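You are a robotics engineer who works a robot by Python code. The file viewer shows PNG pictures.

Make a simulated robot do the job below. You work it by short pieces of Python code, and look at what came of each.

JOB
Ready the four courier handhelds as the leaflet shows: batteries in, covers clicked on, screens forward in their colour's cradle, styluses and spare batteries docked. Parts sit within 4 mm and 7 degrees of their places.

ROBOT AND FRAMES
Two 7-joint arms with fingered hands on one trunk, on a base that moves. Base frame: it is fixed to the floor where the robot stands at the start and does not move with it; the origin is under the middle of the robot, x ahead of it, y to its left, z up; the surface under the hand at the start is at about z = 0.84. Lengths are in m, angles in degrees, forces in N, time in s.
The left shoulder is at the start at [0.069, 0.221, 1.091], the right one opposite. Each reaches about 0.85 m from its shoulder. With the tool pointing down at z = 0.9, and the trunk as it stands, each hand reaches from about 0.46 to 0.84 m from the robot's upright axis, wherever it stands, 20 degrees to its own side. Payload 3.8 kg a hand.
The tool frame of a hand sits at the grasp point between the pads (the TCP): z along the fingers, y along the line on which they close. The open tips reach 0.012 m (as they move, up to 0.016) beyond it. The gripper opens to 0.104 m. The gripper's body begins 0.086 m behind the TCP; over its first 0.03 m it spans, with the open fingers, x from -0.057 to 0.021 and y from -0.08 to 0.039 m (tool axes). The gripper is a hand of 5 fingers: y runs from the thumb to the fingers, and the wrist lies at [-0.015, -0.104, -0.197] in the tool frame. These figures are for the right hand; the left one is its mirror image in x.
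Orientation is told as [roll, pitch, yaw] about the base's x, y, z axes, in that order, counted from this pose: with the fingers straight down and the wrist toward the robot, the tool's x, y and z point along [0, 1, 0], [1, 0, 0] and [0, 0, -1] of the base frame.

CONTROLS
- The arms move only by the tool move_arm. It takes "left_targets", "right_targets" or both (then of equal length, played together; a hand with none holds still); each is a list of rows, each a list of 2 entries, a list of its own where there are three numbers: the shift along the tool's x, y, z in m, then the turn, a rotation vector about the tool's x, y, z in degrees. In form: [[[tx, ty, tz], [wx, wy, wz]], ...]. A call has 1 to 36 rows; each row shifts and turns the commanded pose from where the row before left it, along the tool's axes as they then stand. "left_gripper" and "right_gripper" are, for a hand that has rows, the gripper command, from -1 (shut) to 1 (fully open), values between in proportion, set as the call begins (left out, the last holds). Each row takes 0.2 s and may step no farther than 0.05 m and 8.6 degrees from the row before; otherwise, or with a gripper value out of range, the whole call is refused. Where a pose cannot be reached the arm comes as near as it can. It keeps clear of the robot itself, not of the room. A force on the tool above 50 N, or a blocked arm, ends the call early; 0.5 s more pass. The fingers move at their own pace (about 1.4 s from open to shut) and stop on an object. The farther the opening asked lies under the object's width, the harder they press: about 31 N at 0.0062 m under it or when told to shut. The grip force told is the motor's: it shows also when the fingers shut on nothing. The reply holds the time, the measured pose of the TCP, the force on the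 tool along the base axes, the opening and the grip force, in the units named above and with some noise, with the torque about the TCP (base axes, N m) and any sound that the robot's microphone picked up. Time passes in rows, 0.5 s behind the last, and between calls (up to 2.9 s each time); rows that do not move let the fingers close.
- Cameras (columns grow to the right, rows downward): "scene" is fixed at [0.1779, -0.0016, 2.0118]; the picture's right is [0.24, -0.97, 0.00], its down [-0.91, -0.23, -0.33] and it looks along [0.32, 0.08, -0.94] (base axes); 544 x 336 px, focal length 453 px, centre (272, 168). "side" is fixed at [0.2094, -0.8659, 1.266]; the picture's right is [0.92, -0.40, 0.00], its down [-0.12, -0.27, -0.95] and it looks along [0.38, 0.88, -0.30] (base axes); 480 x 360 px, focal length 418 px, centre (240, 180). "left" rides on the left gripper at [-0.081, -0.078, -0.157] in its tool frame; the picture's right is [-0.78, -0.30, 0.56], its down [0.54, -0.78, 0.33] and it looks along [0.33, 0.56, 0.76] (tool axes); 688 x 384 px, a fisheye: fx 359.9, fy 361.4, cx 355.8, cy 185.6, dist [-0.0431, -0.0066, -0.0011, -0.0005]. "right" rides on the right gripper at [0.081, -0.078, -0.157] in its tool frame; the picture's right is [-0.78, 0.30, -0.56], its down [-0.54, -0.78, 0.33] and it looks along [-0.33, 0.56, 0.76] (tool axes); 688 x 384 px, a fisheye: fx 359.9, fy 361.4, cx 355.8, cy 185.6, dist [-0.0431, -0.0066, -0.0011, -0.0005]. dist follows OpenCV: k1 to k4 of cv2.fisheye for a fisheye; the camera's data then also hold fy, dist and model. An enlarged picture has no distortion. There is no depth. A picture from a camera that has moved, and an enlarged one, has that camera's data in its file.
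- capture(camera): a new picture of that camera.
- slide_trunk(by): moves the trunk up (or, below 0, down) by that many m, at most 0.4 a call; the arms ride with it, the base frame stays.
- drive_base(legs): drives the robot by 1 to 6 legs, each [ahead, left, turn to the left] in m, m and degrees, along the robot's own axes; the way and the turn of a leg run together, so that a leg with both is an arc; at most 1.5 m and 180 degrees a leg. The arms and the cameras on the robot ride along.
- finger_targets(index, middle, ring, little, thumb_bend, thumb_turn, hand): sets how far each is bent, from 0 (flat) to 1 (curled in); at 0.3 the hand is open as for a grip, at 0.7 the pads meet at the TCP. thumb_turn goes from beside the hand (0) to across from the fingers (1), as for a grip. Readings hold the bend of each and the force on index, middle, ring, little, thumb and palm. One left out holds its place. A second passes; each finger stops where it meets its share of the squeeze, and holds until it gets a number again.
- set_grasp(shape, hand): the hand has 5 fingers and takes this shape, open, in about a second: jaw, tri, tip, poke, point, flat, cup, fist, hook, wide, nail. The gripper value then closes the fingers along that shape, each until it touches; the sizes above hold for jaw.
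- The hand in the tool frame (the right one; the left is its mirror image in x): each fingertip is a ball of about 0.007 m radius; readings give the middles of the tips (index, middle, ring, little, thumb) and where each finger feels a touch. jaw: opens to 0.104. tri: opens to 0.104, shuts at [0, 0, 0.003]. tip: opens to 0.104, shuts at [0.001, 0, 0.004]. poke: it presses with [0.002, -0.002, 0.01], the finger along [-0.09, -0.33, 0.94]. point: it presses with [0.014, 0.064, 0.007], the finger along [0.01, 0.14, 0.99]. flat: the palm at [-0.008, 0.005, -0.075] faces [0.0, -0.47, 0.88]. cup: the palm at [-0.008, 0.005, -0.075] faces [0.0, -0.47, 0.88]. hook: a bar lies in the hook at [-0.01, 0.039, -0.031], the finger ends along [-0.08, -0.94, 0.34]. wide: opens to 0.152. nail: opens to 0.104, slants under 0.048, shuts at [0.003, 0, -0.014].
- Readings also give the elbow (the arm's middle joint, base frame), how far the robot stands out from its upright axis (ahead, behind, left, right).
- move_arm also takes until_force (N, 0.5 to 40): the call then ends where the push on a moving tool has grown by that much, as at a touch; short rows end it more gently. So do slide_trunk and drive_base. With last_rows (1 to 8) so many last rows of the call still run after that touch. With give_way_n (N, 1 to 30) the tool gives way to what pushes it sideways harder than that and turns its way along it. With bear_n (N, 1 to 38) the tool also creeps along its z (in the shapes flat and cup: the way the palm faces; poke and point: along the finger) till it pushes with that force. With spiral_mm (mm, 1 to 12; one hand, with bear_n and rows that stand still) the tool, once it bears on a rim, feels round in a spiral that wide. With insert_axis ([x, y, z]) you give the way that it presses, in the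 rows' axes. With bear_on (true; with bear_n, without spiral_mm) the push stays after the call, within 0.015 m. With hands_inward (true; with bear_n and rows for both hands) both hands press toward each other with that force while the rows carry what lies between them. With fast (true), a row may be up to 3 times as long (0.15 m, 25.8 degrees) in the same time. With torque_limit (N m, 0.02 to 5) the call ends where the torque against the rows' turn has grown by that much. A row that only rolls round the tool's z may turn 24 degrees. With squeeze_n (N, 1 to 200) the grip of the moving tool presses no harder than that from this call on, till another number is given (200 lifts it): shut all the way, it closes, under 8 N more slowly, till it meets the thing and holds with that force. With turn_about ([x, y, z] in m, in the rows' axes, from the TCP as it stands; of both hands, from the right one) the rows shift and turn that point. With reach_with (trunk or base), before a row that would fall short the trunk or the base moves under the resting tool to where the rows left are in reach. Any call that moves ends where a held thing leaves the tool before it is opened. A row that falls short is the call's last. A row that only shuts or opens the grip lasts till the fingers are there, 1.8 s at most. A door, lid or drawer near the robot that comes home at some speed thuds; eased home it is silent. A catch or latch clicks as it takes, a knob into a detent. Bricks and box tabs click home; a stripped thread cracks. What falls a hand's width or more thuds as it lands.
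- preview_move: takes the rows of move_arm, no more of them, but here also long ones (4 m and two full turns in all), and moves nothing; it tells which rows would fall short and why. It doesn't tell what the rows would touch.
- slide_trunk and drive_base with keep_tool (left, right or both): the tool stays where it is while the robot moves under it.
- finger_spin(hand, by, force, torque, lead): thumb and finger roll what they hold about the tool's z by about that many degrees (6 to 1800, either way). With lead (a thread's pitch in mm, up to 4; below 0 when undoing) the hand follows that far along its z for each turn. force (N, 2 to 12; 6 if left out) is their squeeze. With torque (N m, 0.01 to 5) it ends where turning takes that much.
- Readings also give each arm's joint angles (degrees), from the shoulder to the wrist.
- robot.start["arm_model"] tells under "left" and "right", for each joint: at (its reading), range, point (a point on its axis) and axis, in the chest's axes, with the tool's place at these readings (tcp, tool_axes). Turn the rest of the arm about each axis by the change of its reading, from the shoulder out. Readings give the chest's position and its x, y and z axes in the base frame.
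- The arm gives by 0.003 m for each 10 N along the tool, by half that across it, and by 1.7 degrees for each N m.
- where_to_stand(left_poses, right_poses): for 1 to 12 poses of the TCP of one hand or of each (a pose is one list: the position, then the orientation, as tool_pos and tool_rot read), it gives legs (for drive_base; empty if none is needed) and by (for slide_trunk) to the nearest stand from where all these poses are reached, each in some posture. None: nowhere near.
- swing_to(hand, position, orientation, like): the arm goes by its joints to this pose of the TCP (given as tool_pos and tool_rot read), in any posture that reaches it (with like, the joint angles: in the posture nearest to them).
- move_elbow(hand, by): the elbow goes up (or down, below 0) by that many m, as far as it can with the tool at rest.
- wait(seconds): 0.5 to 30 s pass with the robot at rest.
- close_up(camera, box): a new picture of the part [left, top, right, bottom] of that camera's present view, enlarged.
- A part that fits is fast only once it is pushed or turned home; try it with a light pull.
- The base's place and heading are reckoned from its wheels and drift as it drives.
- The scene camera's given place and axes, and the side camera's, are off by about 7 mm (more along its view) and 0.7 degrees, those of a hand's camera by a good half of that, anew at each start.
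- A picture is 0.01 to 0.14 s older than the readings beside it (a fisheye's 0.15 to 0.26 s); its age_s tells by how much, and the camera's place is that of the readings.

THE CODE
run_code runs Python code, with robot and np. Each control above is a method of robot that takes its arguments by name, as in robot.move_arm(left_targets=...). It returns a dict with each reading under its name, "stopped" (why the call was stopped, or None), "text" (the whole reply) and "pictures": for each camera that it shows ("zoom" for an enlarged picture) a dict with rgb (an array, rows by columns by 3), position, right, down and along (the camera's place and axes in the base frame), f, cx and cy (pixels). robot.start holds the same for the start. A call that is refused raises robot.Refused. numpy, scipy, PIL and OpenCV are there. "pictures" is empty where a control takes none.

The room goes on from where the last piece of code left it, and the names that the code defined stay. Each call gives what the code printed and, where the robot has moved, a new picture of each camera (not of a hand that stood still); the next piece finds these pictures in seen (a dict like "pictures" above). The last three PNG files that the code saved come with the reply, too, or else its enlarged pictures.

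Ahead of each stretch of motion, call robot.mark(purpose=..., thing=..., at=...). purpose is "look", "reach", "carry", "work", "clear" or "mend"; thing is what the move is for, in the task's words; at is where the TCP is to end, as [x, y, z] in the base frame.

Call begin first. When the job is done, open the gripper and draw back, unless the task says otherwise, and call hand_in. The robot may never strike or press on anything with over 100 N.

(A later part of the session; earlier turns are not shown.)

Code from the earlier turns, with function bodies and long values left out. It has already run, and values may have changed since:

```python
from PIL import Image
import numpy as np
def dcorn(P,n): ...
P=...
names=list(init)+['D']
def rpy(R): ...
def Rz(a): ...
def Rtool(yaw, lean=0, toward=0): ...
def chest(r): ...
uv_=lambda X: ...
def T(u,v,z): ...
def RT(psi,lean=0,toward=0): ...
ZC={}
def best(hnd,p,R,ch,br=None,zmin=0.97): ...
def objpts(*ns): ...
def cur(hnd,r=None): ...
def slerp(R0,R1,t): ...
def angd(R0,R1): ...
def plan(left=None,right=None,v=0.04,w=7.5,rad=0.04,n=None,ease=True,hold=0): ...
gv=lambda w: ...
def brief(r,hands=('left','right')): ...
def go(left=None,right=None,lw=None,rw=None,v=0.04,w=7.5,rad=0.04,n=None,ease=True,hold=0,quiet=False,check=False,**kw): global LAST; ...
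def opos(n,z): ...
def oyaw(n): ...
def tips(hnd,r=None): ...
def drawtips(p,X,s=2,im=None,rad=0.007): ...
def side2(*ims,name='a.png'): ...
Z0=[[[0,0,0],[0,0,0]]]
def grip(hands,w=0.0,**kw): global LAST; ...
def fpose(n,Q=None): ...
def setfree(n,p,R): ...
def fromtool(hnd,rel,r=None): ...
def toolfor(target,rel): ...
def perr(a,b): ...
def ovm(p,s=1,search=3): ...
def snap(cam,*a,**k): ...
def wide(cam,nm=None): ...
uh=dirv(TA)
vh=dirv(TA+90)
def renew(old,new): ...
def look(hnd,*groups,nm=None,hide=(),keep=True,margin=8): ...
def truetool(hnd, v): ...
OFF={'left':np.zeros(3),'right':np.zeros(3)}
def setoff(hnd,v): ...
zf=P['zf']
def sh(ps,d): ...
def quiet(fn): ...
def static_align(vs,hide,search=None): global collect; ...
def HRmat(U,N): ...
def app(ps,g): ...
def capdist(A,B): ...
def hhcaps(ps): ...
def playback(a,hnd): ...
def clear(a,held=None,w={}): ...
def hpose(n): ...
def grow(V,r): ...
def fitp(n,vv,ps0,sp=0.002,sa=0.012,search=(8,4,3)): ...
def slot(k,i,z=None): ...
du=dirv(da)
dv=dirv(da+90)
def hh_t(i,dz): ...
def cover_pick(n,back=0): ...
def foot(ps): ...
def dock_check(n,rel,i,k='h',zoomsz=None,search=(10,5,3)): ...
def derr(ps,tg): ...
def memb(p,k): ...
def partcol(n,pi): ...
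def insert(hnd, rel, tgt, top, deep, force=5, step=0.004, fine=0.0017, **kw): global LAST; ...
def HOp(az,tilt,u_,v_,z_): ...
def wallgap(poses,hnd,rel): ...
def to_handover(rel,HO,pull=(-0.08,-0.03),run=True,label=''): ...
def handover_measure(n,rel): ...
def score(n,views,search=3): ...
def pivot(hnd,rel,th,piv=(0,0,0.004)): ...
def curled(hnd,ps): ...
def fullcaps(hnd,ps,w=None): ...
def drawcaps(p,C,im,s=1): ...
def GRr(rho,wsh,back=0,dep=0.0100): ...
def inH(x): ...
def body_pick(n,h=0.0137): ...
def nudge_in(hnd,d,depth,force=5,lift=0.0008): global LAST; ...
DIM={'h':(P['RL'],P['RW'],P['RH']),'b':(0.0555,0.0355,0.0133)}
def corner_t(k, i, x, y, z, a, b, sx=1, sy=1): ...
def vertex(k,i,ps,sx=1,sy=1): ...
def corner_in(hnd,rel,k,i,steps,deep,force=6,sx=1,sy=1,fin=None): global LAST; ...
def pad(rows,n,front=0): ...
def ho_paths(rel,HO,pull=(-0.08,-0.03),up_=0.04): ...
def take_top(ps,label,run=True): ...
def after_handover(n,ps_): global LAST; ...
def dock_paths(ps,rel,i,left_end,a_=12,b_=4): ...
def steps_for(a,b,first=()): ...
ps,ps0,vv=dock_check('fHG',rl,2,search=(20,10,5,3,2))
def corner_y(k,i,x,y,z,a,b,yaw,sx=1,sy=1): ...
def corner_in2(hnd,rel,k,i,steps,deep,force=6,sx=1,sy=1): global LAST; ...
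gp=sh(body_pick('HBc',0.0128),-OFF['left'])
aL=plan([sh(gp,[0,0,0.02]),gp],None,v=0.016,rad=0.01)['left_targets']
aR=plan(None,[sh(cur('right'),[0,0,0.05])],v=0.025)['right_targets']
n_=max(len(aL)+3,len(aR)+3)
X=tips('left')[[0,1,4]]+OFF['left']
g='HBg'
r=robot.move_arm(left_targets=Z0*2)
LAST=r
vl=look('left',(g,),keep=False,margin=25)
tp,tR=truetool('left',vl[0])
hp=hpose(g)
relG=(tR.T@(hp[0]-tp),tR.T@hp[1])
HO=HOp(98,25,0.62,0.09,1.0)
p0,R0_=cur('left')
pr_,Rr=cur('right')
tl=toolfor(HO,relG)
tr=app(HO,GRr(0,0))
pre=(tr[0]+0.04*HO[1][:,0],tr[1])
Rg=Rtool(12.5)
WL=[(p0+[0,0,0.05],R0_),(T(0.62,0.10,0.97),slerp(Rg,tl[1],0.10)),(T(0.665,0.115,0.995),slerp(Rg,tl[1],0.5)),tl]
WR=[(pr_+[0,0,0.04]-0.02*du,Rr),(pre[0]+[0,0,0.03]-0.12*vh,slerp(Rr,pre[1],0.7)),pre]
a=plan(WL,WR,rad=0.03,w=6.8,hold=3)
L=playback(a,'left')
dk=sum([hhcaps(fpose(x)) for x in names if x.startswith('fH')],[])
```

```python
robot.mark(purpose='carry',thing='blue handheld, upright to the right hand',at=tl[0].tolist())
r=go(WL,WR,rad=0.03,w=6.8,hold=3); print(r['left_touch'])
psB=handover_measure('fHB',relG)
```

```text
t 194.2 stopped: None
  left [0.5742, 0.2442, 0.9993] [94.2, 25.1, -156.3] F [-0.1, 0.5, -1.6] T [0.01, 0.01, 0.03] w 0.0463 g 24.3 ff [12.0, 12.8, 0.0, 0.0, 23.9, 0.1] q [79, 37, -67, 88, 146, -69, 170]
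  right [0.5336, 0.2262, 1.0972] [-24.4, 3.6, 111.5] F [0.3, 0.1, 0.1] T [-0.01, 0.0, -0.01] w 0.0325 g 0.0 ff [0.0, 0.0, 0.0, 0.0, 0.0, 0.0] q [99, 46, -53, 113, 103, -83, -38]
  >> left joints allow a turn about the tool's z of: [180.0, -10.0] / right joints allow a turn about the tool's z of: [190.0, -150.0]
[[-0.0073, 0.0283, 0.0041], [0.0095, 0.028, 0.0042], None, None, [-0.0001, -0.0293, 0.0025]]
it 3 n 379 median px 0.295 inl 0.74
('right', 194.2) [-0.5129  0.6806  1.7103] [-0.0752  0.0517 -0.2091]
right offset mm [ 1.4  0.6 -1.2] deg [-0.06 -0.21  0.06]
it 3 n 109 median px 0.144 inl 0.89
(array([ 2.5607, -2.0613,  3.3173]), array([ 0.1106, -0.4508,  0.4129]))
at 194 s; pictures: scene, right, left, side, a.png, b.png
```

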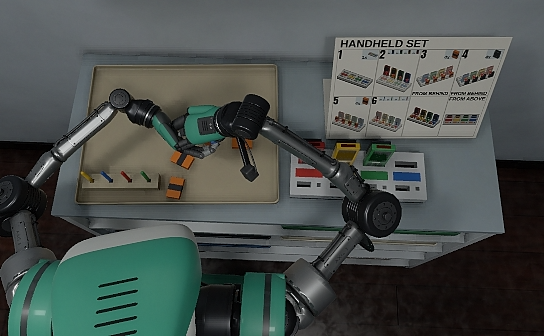

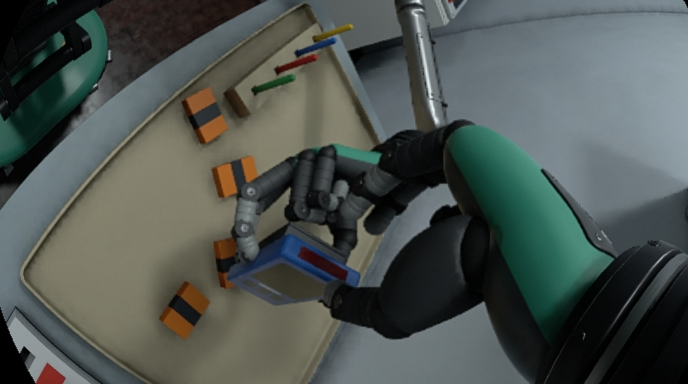

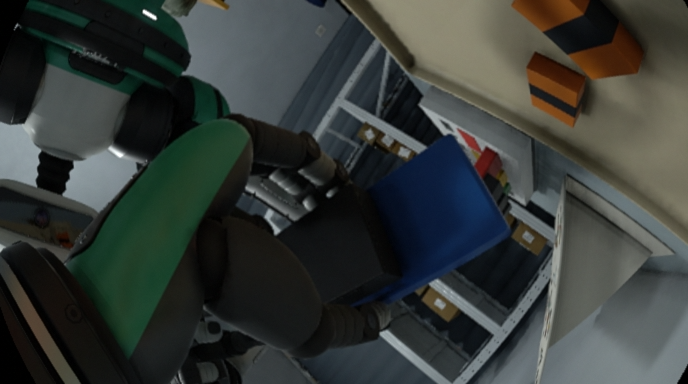

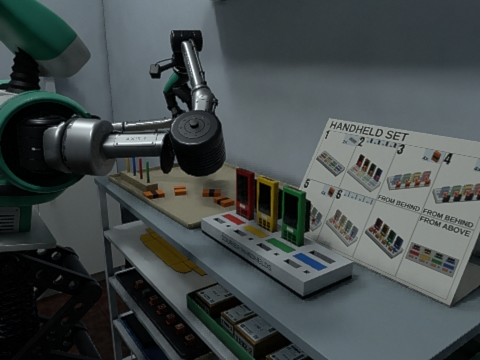

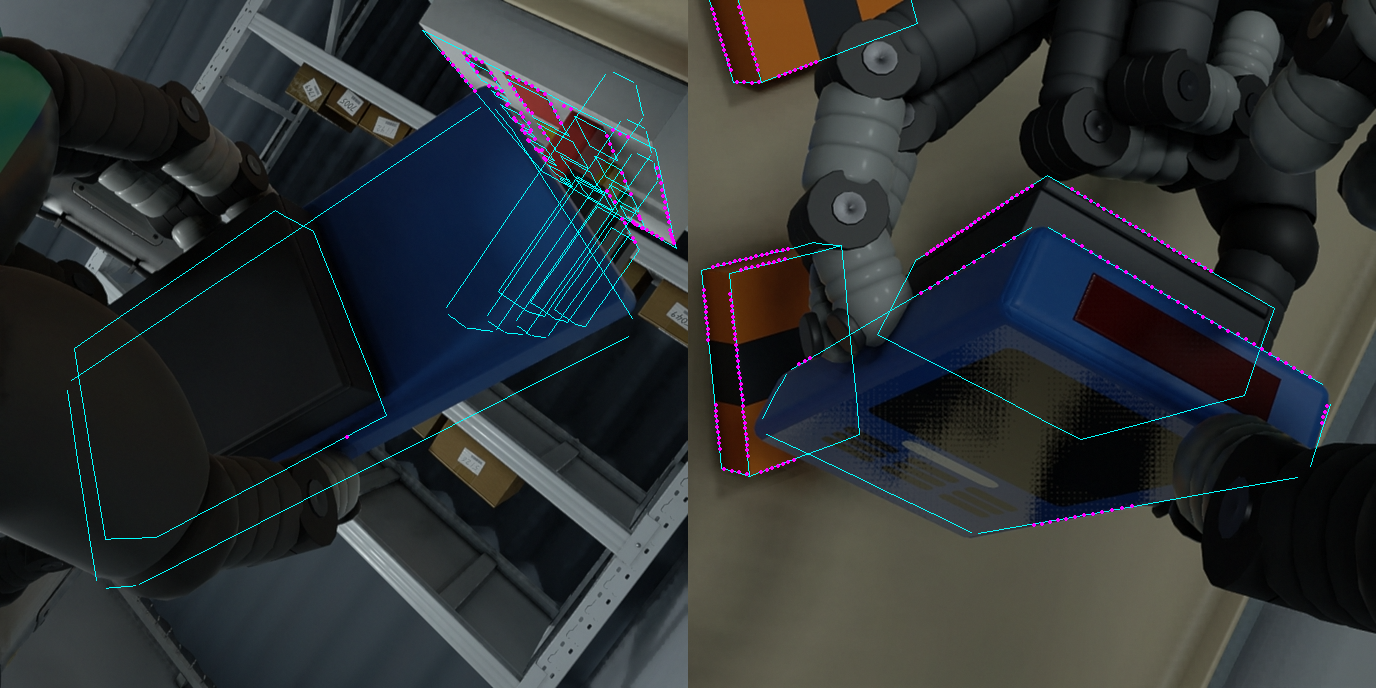

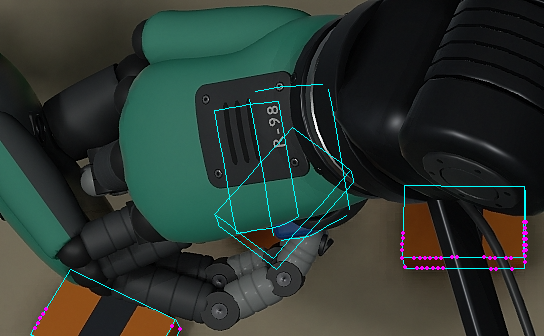

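```python
ps=psB; tr=sh(app(ps,GRr(0,0.0,0,0.0120)),-OFF['right']); U=ps[1][:,0]
print('clearance %.1f'%(1000*capdist(fullcaps('right',sh(tr,OFF['right']),0.028),fullcaps('left',sh(cur('left'),ps[0]-fromtool('left',relG)[0]),0.046))))
robot.mark(purpose='reach',thing='blue handheld, top end',at=tr[0].tolist())
r=go(None,[sh(tr,0.02*U),tr],rad=0.01,v=0.018,hold=1)
print((((tips('right')+OFF['right']-ps[0])@ps[1])[[0,1,4]]*1000).round(1))
r=grip(['right'],0,squeeze_n=21); print(r['right_touch'],r['right_fingertips']); brief(r,['left'])
```

```text
clearance 19.9
t 195.6 stopped: None
  right [0.5519, 0.2323, 1.0609] [-25.9, 3.3, 112.0] F [-0.3, 0.6, -0.1] T [0.02, -0.04, 0.0] w 0.0325 g 0.1 ff [0.1, 0.0, 0.0, 0.0, 0.0, 0.0] q [94, 47, -54, 114, 99, -78, -42]
  >> right joints allow a turn about the tool's z of: [180.0, -150.0]
[[ 59.6  -7.1  27.1]
 [ 59.3  10.3  26. ]
 [ 60.5   0.9 -22.2]]
t 196.9 stopped: None
  right [0.552, 0.2323, 1.0607] [-25.9, 3.3, 112.0] F [-0.5, 0.9, -0.2] T [0.0, -0.02, 0.0] w 0.0107 g 20.3 ff [8.4, 8.2, 0.0, 0.1, 16.3, 0.0] q [94, 47, -54, 114, 99, -78, -42]
  >> right joints allow a turn about the tool's z of: [180.0, -150.0]
[[0.0085, 0.0072, 0.0041], [-0.0091, 0.0062, 0.0037], None, None, [0.0002, -0.0091, 0.0022]] [[0.0094, 0.0112, 0.0042], [-0.009, 0.011, 0.0036], [-0.0253, -0.0066, -0.0582], [-0.0365, -0.0088, -0.0639], [0.0, -0.0143, 0.0024]]
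t 196.9 stopped: None
  left [0.5741, 0.244, 0.9997] [94.2, 25.1, -156.4] F [0.1, -0.6, -1.9] T [0.02, -0.01, 0.0] w 0.0463 g 24.0 ff [11.9, 13.0, 0.0, 0.0, 23.9, 0.0] q [79, 37, -67, 88, 146, -69, 170]
  >> right joints allow a turn about the tool's z of: [180.0, -150.0]
at 197 s; pictures: scene, right, side
```

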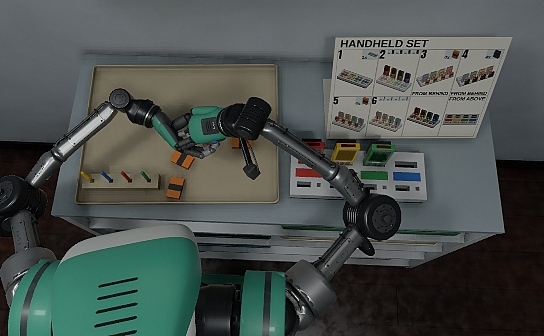

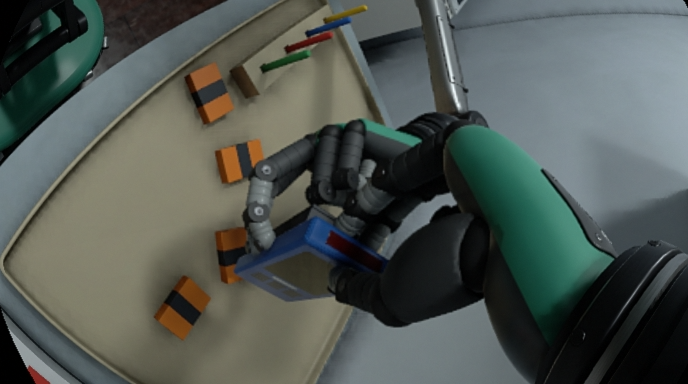

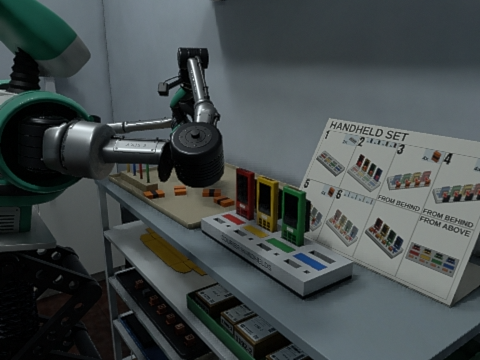

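```python
robot.mark(purpose='clear',thing='blue handheld, left hand lets go',at=cur('left')[0].tolist())
r=grip(['left'],0.074); brief(r,['right'])
ps,relR=after_handover('fHB',psB)
ch=chest(LAST)
print('shoulders',[uv_(ch[1]@ZC[h_]['pts'][1]+ch[0]).round(3) for h_ in('left','right')], 'base',uv_(np.array([0.0754,0.2017,0])))
Rl=cur('left')[1]
for u_,v_,z_,psi in [(0.66,0.55,1.03,-10),(0.62,0.62,1.05,10),(0.70,0.58,1.05,0),(0.55,0.70,1.05,20),(0.68,0.62,1.05,30)]:
    print((u_,v_,z_,psi),best('left',T(u_,v_,z_),RT(psi),ch,br=-1))
```

```text
t 198.4 stopped: None
  left [0.5755, 0.2425, 1.0001] [94.2, 25.1, -156.3] F [-0.8, -0.2, -0.8] T [0.0, 0.01, 0.03] w 0.0765 g 0.1 ff [0.0, 0.0, 0.0, 0.1, 0.1, 0.0] q [79, 37, -67, 88, 146, -69, 170]
  >> left joints allow a turn about the tool's z of: [180.0, -10.0]
t 198.4 stopped: None
  right [0.5518, 0.2318, 1.0595] [-25.8, 3.3, 112.0] F [0.5, 0.3, -0.3] T [-0.03, 0.06, 0.01] w 0.0093 g 21.0 ff [10.7, 9.7, 0.1, 0.0, 20.1, 0.1] q [94, 47, -54, 114, 99, -78, -42]
  >> left joints allow a turn about the tool's z of: [180.0, -10.0]
it 3 n 357 median px 0.310 inl 0.72
('right', 198.4) [-0.4381  0.812   1.373 ] [-0.1641 -0.0337 -0.0633]
right offset mm [ 1.5 -0.  -1.2] deg [-0.1  -0.11 -0.1 ]
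it 3 n 139 median px 0.181 inl 0.83
(array([-1.2212, -1.5614, -4.0203]), array([-2.4461,  1.7414, -1.1783]))
shoulders [array([[0.2  , 0.395, 1.098]]), array([[ 0.179, -0.047,  1.098]])] base [[0.1223 0.1773 0.    ]]
(0.66, 0.55, 1.03, -10) (np.float64(39.31924552558219), array([ -0.1914, 100.3429,  26.4103, 104.6808,  95.7077, -65.0832,  13.1692]))
(0.62, 0.62, 1.05, 10) (np.float64(36.01557061953005), array([ 67.5267,  95.7239, -33.1061, 107.9844,  83.6081, -77.8565,  27.2119]))
(0.7, 0.58, 1.05, 0) (np.float64(38.82344972056505), array([117.812 ,  77.8467, -84.4339,  93.5847,  83.0824, -76.1766,  18.753 ]))
(0.55, 0.7, 1.05, 20) (np.float64(33.96095637932217), array([ 96.8694, 109.0072, -61.1762, 110.039 ,  84.6684, -78.7045,  24.5904]))
(0.68, 0.62, 1.05, 30) (np.float64(38.19470645092753), array([ -4.9639, 108.8053,  28.282 ,  98.3592,  81.0697, -73.8044,  51.8532]))
at 198 s; pictures: scene, left, side, a.png
```

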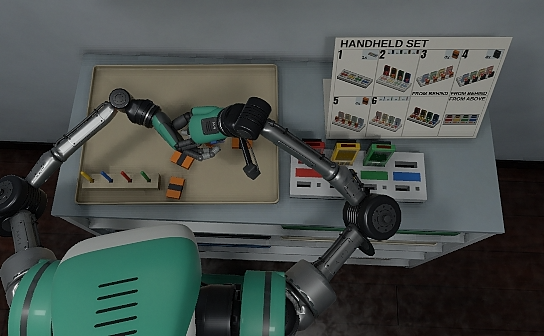

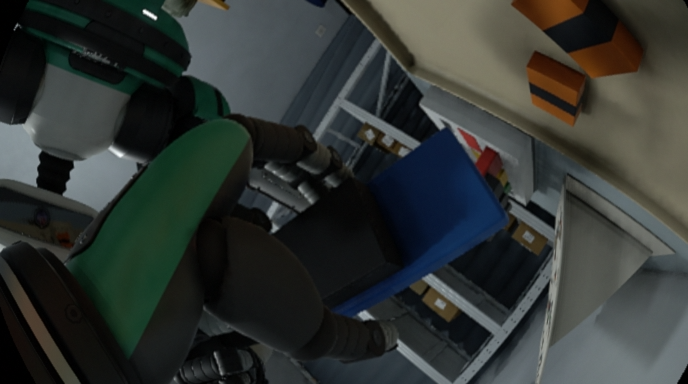

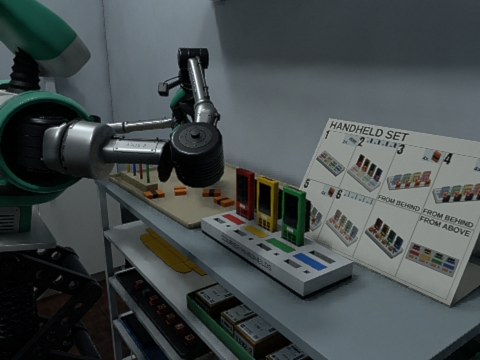

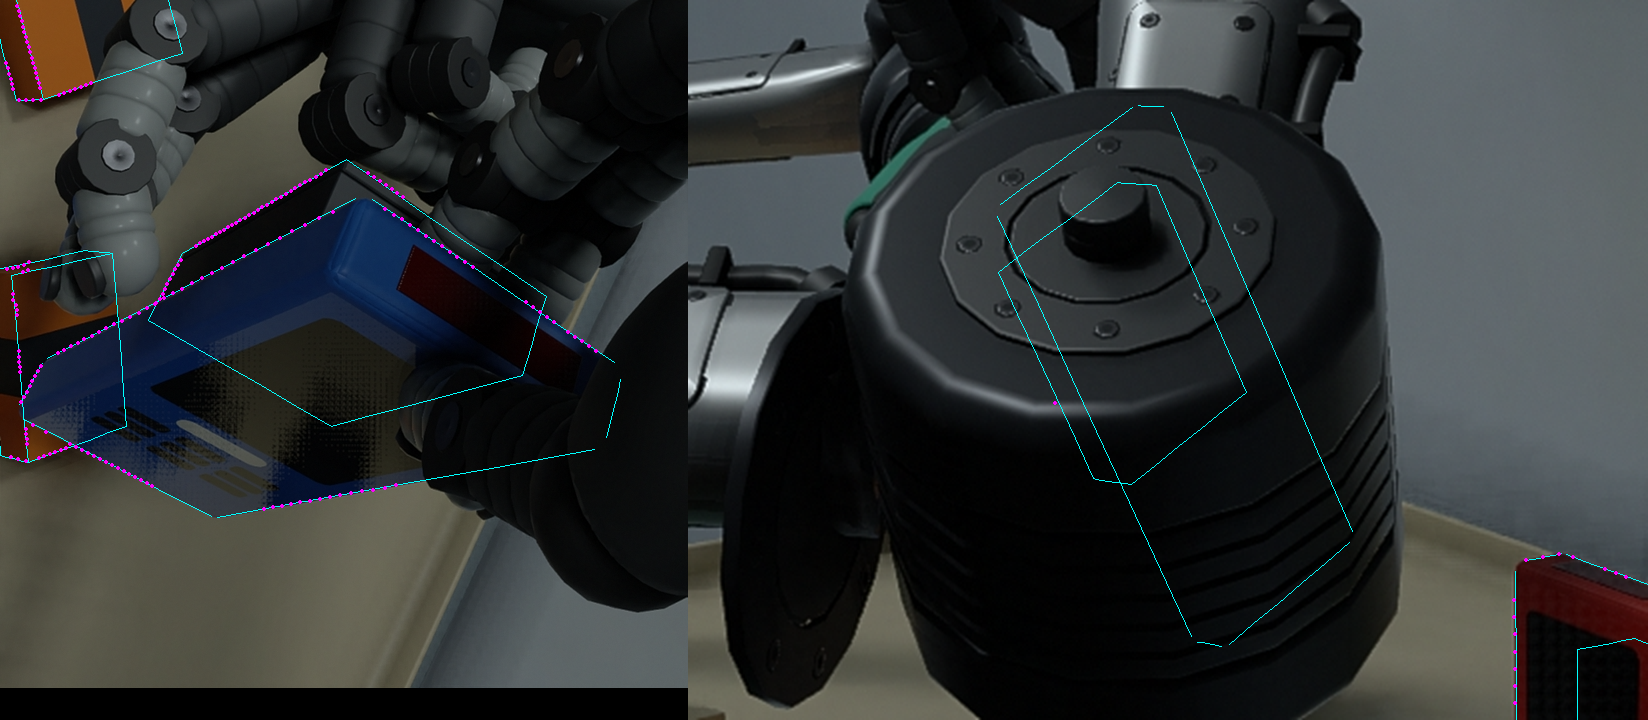

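```python
BL,BW,BH=DIM['b']
def GB(hnd,var,th,e=0.008,zz=0.001):
    t=np.radians(th); z=np.array([np.sin(t),0,-np.cos(t)]); x=np.array([np.cos(t),0,np.sin(t)])*(1 if (hnd=='right')==(var=='A') else -1)
    R=np.array([x,np.cross(z,x),z]).T; return np.array([-BL/2+e,0,zz])-R@[0,0,0.0038],R
RBd=np.array([[0,0,-1.],-dv,-du]).T
def b_dock(i,dz): return slot('b',i)+[0,0,BL/2+dz],RBd
def b_tray(n,flip): return opos(n,zf+BH/2),Rz(oyaw(n)+180*flip)
def chs(du_,dv_,dz_=0): return (ch[0]+du_*uh+dv_*vh+np.array([0,0,dz_]),ch[1])
for hnd in('right','left'):
  for var,th in(('A',36),('B',48)):
    g_=GB(hnd,var,th)
    for off in((0,0),(-0.08,0),(-0.05,-0.15)):
        c=chs(*off)
        ds=[best(hnd,*app(b_dock(i,-0.01),g_),c,br=-1,zmin=0.9) for i in range(4)]; ds2=[best(hnd,*app(b_dock(i,-0.01),g_),c,br=1,zmin=0.9) for i in range(4)]
        pk={n_:[(round(best(hnd,*app(b_tray(n_,f),g_),c,br=-1)[0]),round(angd(app(b_tray(n_,f),g_)[1],app(b_dock(0,0),g_)[1]))) for f in(0,1)] for n_ in('B4','B5','B7','B8')}
        print(hnd,var,off,'dock',[round(d[0]) for d in ds],[round(d[0]) for d in ds2],pk)
    print('   q',[None if d[1] is None else d[1].round().astype(int).tolist() for d in ds])
```

```text
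right A (0, 0) dock [2, 16, 24, 27] [2, 16, 26, 32] {'B4': [(46, 95), (8, 155)], 'B5': [(29, 119), (-99, 121)], 'B7': [(14, 135), (-99, 107)], 'B8': [(5, 174), (45, 90)]}
right A (-0.08, 0) dock [15, 27, 42, 38] [15, 27, 42, 46] {'B4': [(-99, 95), (-4, 155)], 'B5': [(48, 119), (-99, 121)], 'B7': [(29, 135), (-99, 107)], 'B8': [(7, 174), (37, 90)]}
right A (-0.05, -0.15) dock [-99, 2, 12, 25] [-99, 2, 12, 25] {'B4': [(24, 95), (-99, 155)], 'B5': [(41, 119), (-99, 121)], 'B7': [(31, 135), (-99, 107)], 'B8': [(-22, 174), (18, 90)]}
   q [None, [4, 143, -23, 142, -87, -30, 126], [15, 135, -39, 132, -123, -32, 151], [112, 116, -105, 119, 135, -44, -130]]
right B (0, 0) dock [-99, -99, -99, 10] [-99, -99, -99, 10] {'B4': [(-99, 95), (24, 155)], 'B5': [(1, 119), (20, 121)], 'B7': [(43, 135), (-4, 107)], 'B8': [(3, 174), (-13, 90)]}
right B (-0.08, 0) dock [5, 7, 12, 22] [6, 7, 12, 22] {'B4': [(-99, 95), (40, 155)], 'B5': [(-99, 119), (24, 121)], 'B7': [(35, 135), (-99, 107)], 'B8': [(15, 174), (-99, 90)]}
right B (-0.05, -0.15) dock [11, 2, -99, 1] [11, 2, -99, 1] {'B4': [(-99, 95), (25, 155)], 'B5': [(-99, 119), (6, 121)], 'B7': [(35, 135), (-99, 107)], 'B8': [(24, 174), (-99, 90)]}
   q [[150, 11, -135, 133, 84, -86, -150], [149, 34, -142, 142, 66, -92, -157], None, [1, 143, -13, 143, 45, -60, -166]]
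left A (0, 0) dock [11, -6, -32, -99] [10, -6, -32, -99] {'B4': [(-99, 95), (14, 155)], 'B5': [(-99, 119), (37, 121)], 'B7': [(3, 135), (29, 107)], 'B8': [(13, 174), (30, 90)]}
left A (-0.08, 0) dock [14, -5, -99, -99] [12, -5, -99, -99] {'B4': [(-99, 95), (25, 155)], 'B5': [(-99, 119), (47, 121)], 'B7': [(-99, 135), (49, 107)], 'B8': [(18, 174), (22, 90)]}
left A (-0.05, -0.15) dock [21, 25, 9, -10] [9, 16, 8, -10] {'B4': [(-99, 95), (25, 155)], 'B5': [(-99, 119), (36, 121)], 'B7': [(9, 135), (46, 107)], 'B8': [(-99, 174), (20, 90)]}
   q [[58, 13, -67, 123, 12, -74, -22], [88, 2, -89, 107, 20, -67, 5], [88, -14, -89, 88, 21, -65, 4], [89, -33, -89, 60, 22, -57, 1]]
left B (0, 0) dock [-99, -99, -99, -99] [-99, -99, -99, -99] {'B4': [(-99, 95), (40, 155)], 'B5': [(-99, 119), (16, 121)], 'B7': [(23, 135), (5, 107)], 'B8': [(-99, 174), (2, 90)]}
left B (-0.08, 0) dock [-99, -99, -99, -99] [-99, -99, -99, -99] {'B4': [(-99, 95), (55, 155)], 'B5': [(-99, 119), (-99, 121)], 'B7': [(26, 135), (-99, 107)], 'B8': [(7, 174), (-99, 90)]}
left B (-0.05, -0.15) dock [-2, -22, -99, -99] [-2, -22, -99, -99] {'B4': [(-99, 95), (50, 155)], 'B5': [(14, 119), (0, 121)], 'B7': [(18, 135), (-99, 107)], 'B8': [(4, 174), (3, 90)]}
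   q [[115, -25, -106, 76, 76, -117, -161], [92, -45, -90, 41, 37, -123, 177], None, None]
at 198 s; pictures: none, as the robot has not moved
```

```python
g_=GB('right','A',36)
picks={'B4':0,'B5':0,'B7':0,'B8':1}
for off in[(0,0,0),(0,0,0.08),(0,0,0.15),(-0.05,0,0),(-0.05,0.05,0),(0,0.08,0),(-0.04,0.08,0),(-0.07,0.03,0),(-0.04,0.04,0.06),(0,0.14,0)]:
    c=chs(*off)
    ds=[round(best('right',*app(b_dock(i,-0.01),g_),c,br=-1,zmin=0.92)[0]) for i in range(4)]
    pk=[round(best('right',*app(b_tray(n_,f),g_),c,br=-1)[0]) for n_,f in picks.items()]
    sp=[max((round(best('right',T(0.532,v_,0.95),RT(ps_),c,br=-1)[0]),ps_) for ps_ in(0,20,40,60,80)) for v_ in(0.2775,0.4275)]
    sd=[max((round(best('right',slot('s',i)+[0,0,0.06],RT(ps_),c,br=-1)[0]),ps_) for ps_ in(-20,0,20,40,60)) for i in(0,3)]
    print(off,ds,pk,sp,sd)
poses=[list(x[0])+list(rpy(x[1])) for x in [app(b_dock(i,-0.01),g_) for i in range(4)]+[app(b_tray(n_,f),g_) for n_,f in picks.items()]]
try:
    r=robot.where_to_stand(right_poses=[[float(y) for y in x] for x in poses]); print(r['text'])
except Exception as e: print(e)
```

```text
(0, 0, 0) [2, 16, 24, 27] [46, 29, 14, 45] [(37, 80), (17, 80)] [(27, 60), (42, 20)]
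(0, 0, 0.08) [8, 20, 25, 25] [49, 35, 21, 47] [(36, 80), (17, 80)] [(27, 60), (42, 20)]
(0, 0, 0.15) [16, 28, 31, 24] [46, 44, 30, 45] [(39, 80), (17, 80)] [(30, 60), (43, 0)]
(-0.05, 0, 0) [10, 22, 31, 30] [42, 40, 23, 40] [(43, 80), (15, 60)] [(37, 60), (47, 20)]
(-0.05, 0.05, 0) [17, 31, 34, 30] [38, 43, 19, 38] [(42, 80), (25, 60)] [(40, 60), (50, 0)]
(0, 0.08, 0) [15, 24, 28, 22] [41, 34, 7, 41] [(28, 80), (33, 80)] [(39, 60), (45, 0)]
(-0.04, 0.08, 0) [20, 31, 30, 26] [37, 43, 15, 37] [(37, 80), (31, 80)] [(40, 60), (51, 0)]
(-0.07, 0.03, 0) [17, 30, 39, 34] [23, 47, 25, 37] [(47, 80), (20, 60)] [(43, 60), (52, 0)]
(-0.04, 0.04, 0.06) [17, 31, 33, 28] [39, 44, 22, 42] [(40, 80), (24, 60)] [(40, 60), (47, 0)]
(0, 0.14, 0) [24, 27, 26, 15] [36, 40, 5, 36] [(24, 80), (38, 80)] [(42, 40), (48, -20)]
legs: [[-0.075, 0.0, 0.0], [0.0, 0.0, 15.0]]
by: -0.1
at 198 s; pictures: scene, side
```

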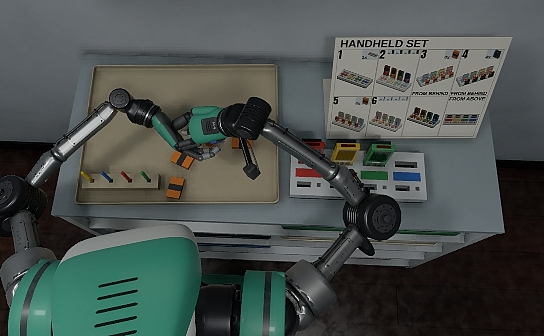

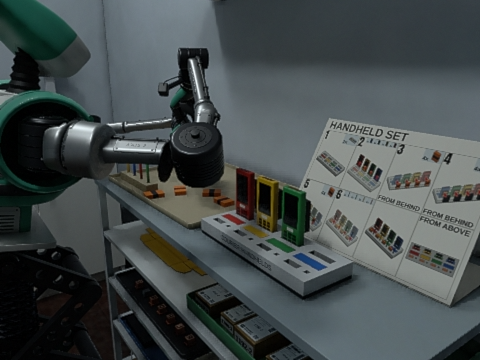

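```python
Rl=cur('left')[1]; park=(T(0.68,0.58,1.04),RT(0))
WL,WR,hov=dock_paths(ps,relR,3,[(T(0.69,0.26,1.03),slerp(Rl,park[1],0.62)),park],a_=10,b_=3.5)
print(wallgap(playback(plan(WL,WR,rad=0.025,w=6.8,hold=3),'left'),'left',None))
```

```text
rows 30 hands [4, 16, 56, 79, 99, 119, 135, 148, 163, 175, 187, 201, 216, 232, 252, 282, 323, 371, 433, 480, 508, 541, 580, 624, 674, 726, 764, 776, 776, 776, 776] 
 styluses min 59 lowest [0.916, 0.915, 0.926, 0.926, 0.925, 0.924, 0.924, 0.923, 0.923, 0.922, 0.922, 0.922, 0.922, 0.921, 0.921, 0.92, 0.919, 0.918, 0.917, 0.916, 0.915, 0.914, 0.913, 0.912, 0.91, 0.906, 0.9, 0.889, 0.889, 0.889, 0.889]
docked [187, 175, 155, 144, 134, 124, 112, 99, 86, 74, 64, 54, 47, 42, 38, 32, 21, 23, 27, 23, 23, 24, 24, 25, 23, 21, 24, 26, 26, 26, 26]
foot z [0.933, 0.935, 0.933, 0.931, 0.929, 0.928, 0.926, 0.925, 0.922, 0.919, 0.917, 0.914, 0.911, 0.902, 0.891, 0.891]
every row is in reach
0.07350746481107974
at 198 s; pictures: scene, side
```

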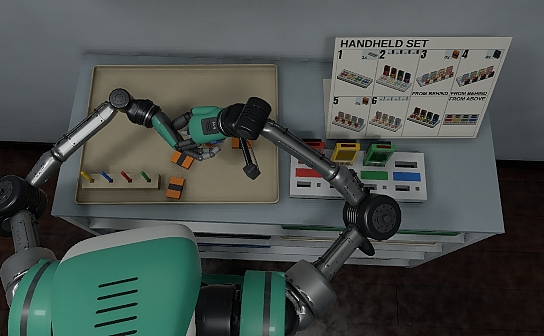

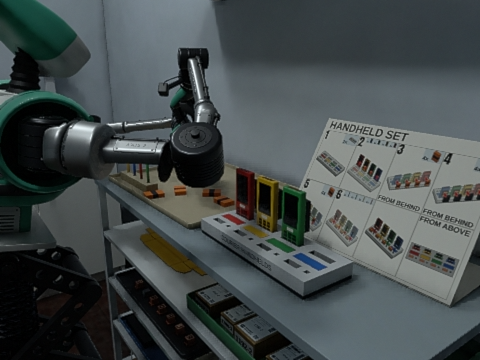

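```python
robot.mark(purpose='carry',thing='blue handheld to the blue cradle',at=hov[0].tolist())
r=go(WL,WR,rad=0.025,w=6.8,v=0.033,hold=4); print(LAST['right_touch'],LAST['right_fingertips'])
ps,ps0,vv=dock_check('fHB',relR,3,search=(30,15,8,4,2))
vertex('h',3,fromtool('right',relR)); vertex('h',3,ps0); vertex('h',3,ps)
```

```text
t 205.0 stopped: stopped in row 31 (right hand): the held thing left the tool; the commanded pose is now the measured one
  left [0.519, 0.729, 1.0385] [-0.1, 0.2, 14.1] F [0.4, 0.4, 0.6] T [-0.03, 0.01, -0.04] w 0.0759 g 0.1 ff [0.0, 0.0, 0.0, 0.0, 0.0, 0.0] q [114, 82, -81, 98, 83, -76, 20]
  right [0.6339, -0.2674, 1.0277] [0.7, -11.8, 11.2] F [-0.6, -0.2, -0.1] T [0.02, 0.02, 0.02] w 0.0001 g 15.4 ff [0.0, 0.0, 0.0, 0.0, 0.0, 0.1] q [91, 109, -66, 99, 104, -55, -10]
  >> left joints allow a turn about the tool's z of: [100.0, -130.0] / right joints allow a turn about the tool's z of: [100.0, -90.0] / stopped in row 31 (right hand): the held thing left the tool; the commanded pose is now the measured one
Traceback (most recent call last):
  File "code141", line 2, in <module>
    r=go(WL,WR,rad=0.025,w=6.8,v=0.033,hold=4); print(LAST['right_touch'],LAST['right_fingertips'])
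                                                      ~~~~^^^^^^^^^^^^^^^
KeyError: 'right_touch'
at 205 s; pictures: scene, right, left, side
```

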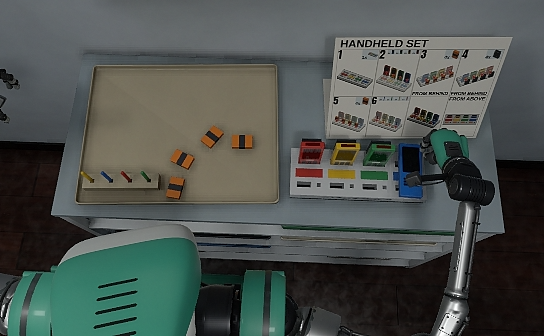

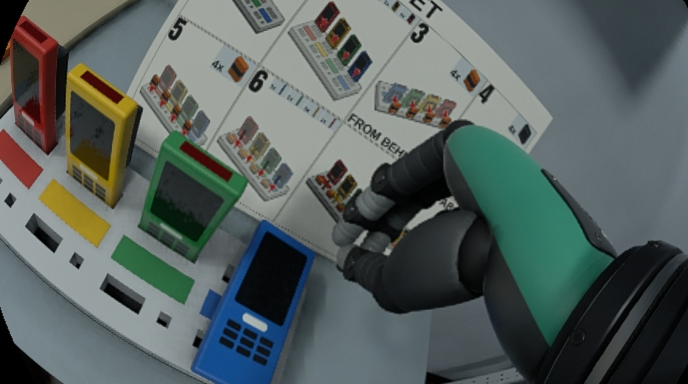

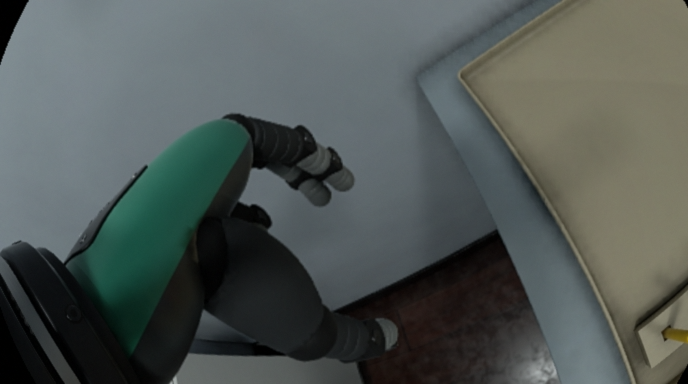

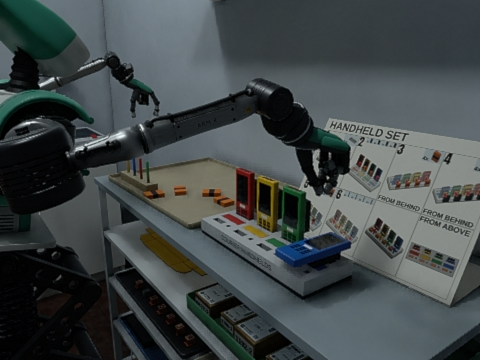

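```python
print(LAST['text'])
a1=robot.close_up(camera='side',box=[255,195,375,285]); Image.fromarray(a1['pictures']['zoom']['rgb']).resize((960,720)).save('a.png')
a2=robot.close_up(camera='scene',box=[365,125,465,205]); Image.fromarray(a2['pictures']['zoom']['rgb']).resize((900,720)).save('b.png')
a3=robot.close_up(camera='right',box=[150,190,350,384]); Image.fromarray(a3['pictures']['zoom']['rgb']).save('c.png')
print(a3['text'][:200])
```

```text
clock: 205.0
left_tool_pos: [0.519, 0.729, 1.0385]
left_tool_rot: [-0.1, 0.2, 14.1]
left_contact_force: [0.4, 0.4, 0.6]
left_mean force: [0.1, 0.56, -0.51]
left_wrist_torque: [-0.03, 0.01, -0.04]
left_width: 0.0759
left_grasp_force: 0.1
left_shape: tri
left_bend: [0.41, 0.41, 0.95, 0.96, 0.41, 0.99]
left_finger forces: [0.0, 0.0, 0.0, 0.0, 0.0, 0.0]
left_fingertips: [[-0.0069, 0.0436, 0.0038], [0.0089, 0.0454, 0.004], [0.0254, -0.0068, -0.055], [0.0359, -0.0087, -0.0614], [-0.0001, -0.0451, 0.0035]]
left_joint angles: [113.8, 82.0, -81.2, 98.4, 82.8, -75.8, 19.5]
left_elbow: [0.1053, 0.7229, 1.1185]
right_tool_pos: [0.6339, -0.2674, 1.0277]
right_tool_rot: [0.7, -11.8, 11.2]
right_contact_force: [-0.6, -0.2, -0.1]
right_mean force: [-0.05, -0.11, 0.13]
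right_wrist_torque: [0.02, 0.02, 0.02]
right_width: 0.0001
right_grasp_force: 15.4
right_shape: tri
right_bend: [0.7, 0.7, 0.95, 0.96, 0.7, 1.0]
right_finger forces: [0.0, 0.0, 0.0, 0.0, 0.0, 0.1]
right_fingertips: [[0.0086, 0.005, 0.0036], [-0.009, 0.0054, 0.0042], [-0.0244, -0.0069, -0.0557], [-0.0359, -0.0084, -0.0621], [-0.0001, -0.0055, 0.0028]]
right_joint angles: [90.7, 108.9, -66.2, 98.8, 104.1, -54.8, -10.2]
right_elbow: [0.1753, -0.2987, 1.121]
left joints allow a turn about the tool's z of: [100.0, -130.0]
right joints allow a turn about the tool's z of: [100.0, -90.0]
trunk travel left (down, up): [-0.181, 0.275]
robot x, y, heading: [0.0775, 0.2015, 11.0]
stands out: [0.611, 0.388, 0.566, 0.63]
chest position: [0.1027, 0.2061, 1.1059]
chest axes: [[0.9611, 0.1936, -0.1971], [-0.1975, 0.9803, -0.0001], [0.1932, 0.039, 0.9804]]
stopped in row 31 (right hand): the held thing left the tool; the commanded pose is now the measured one
2.53 times; it has an f, cx and cy of its own
at 205 s; pictures: a.png, b.png, c.png
```

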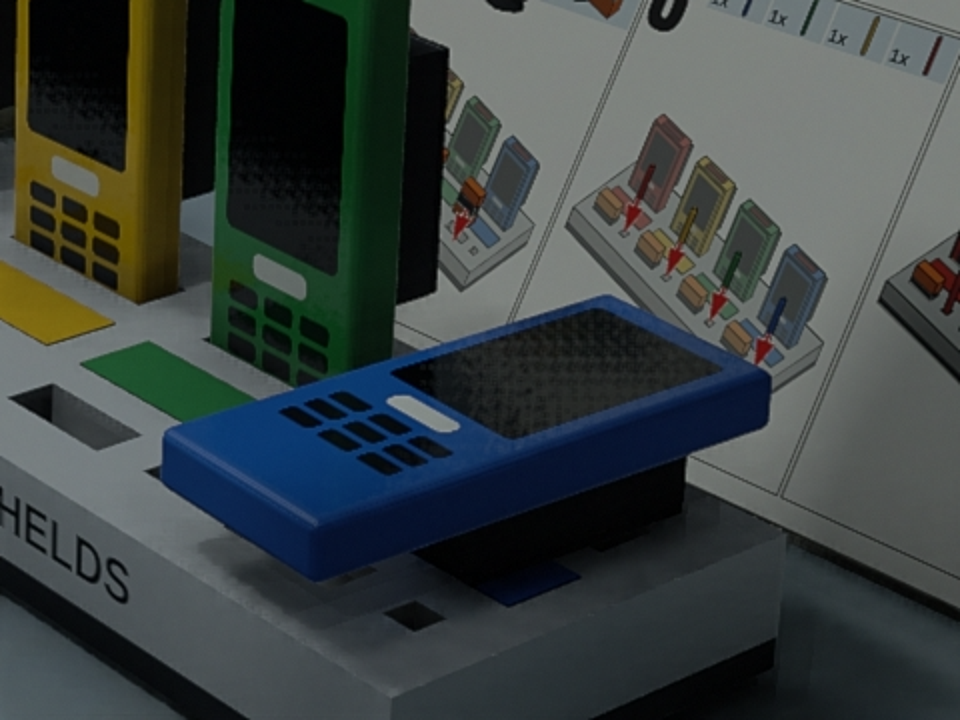

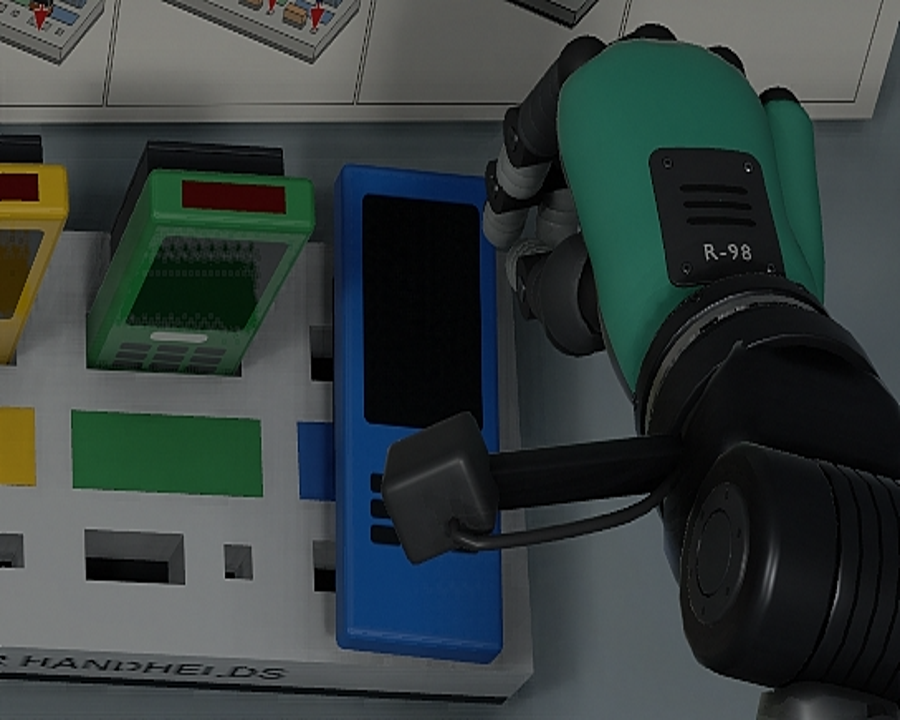

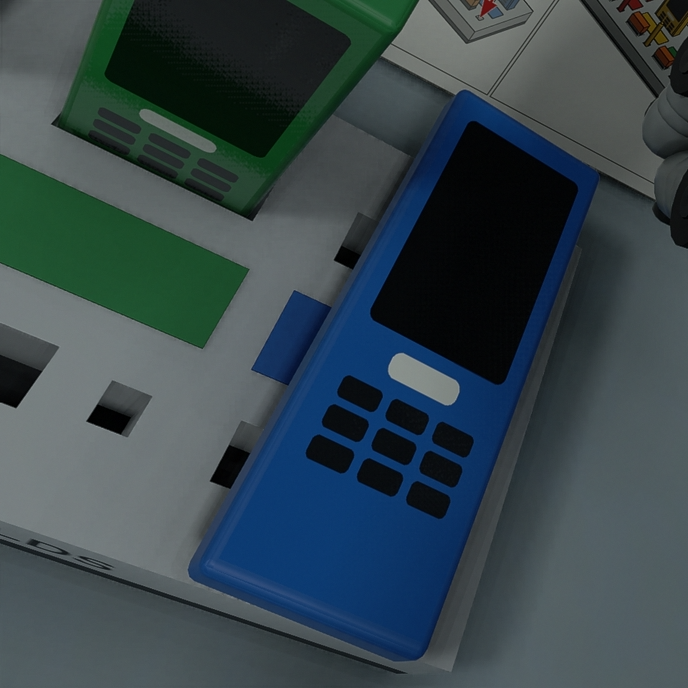

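```python
n='fHB'; nm=names+[n]
R0b=HRmat(du,[0,0,-1]); 
p0b=slot('h',3)-0.027*du-0.007*dv+[0,0,P['CH']+P['RH']/2+0.0008]
setfree(n,p0b,R0b); X=objpts(n)
w=wide('right',nm); quiet(lambda:static_align([w],[n]))
v=snap('right',np.vstack([X,dcorn(P,'p2')]),nm=nm,margin=12); quiet(lambda:static_align([w,v],[n])); setoff('right',v)
s1=snap('side',X,nm=nm,margin=12); s3=snap('scene',X,nm=nm,margin=10)
psB=fitp(n,[v,s1,s3],(p0b,R0b),sp=0.01,sa=0.05,search=(30,15,8,4,2))
d=psB[0]-slot('h',3); print('centre du,dv,z',np.array([d@du,d@dv,d[2]])*1000, 'rot',perr(psB,(p0b,R0b))[1])
side2(ovm(v),ovm(s1,2)); ovm(s3,2).save('b.png')
```

```text
right offset mm [ 0.9  0.5 -2.6] deg [ 0.2  -0.11  0.07]
it 4 n 298 median px 0.195 inl 0.92
centre du,dv,z [-25.6055  -1.68    25.5655] rot [ 0.2917  0.1505 -2.5914]
at 205 s; pictures: a.png, b.png
```

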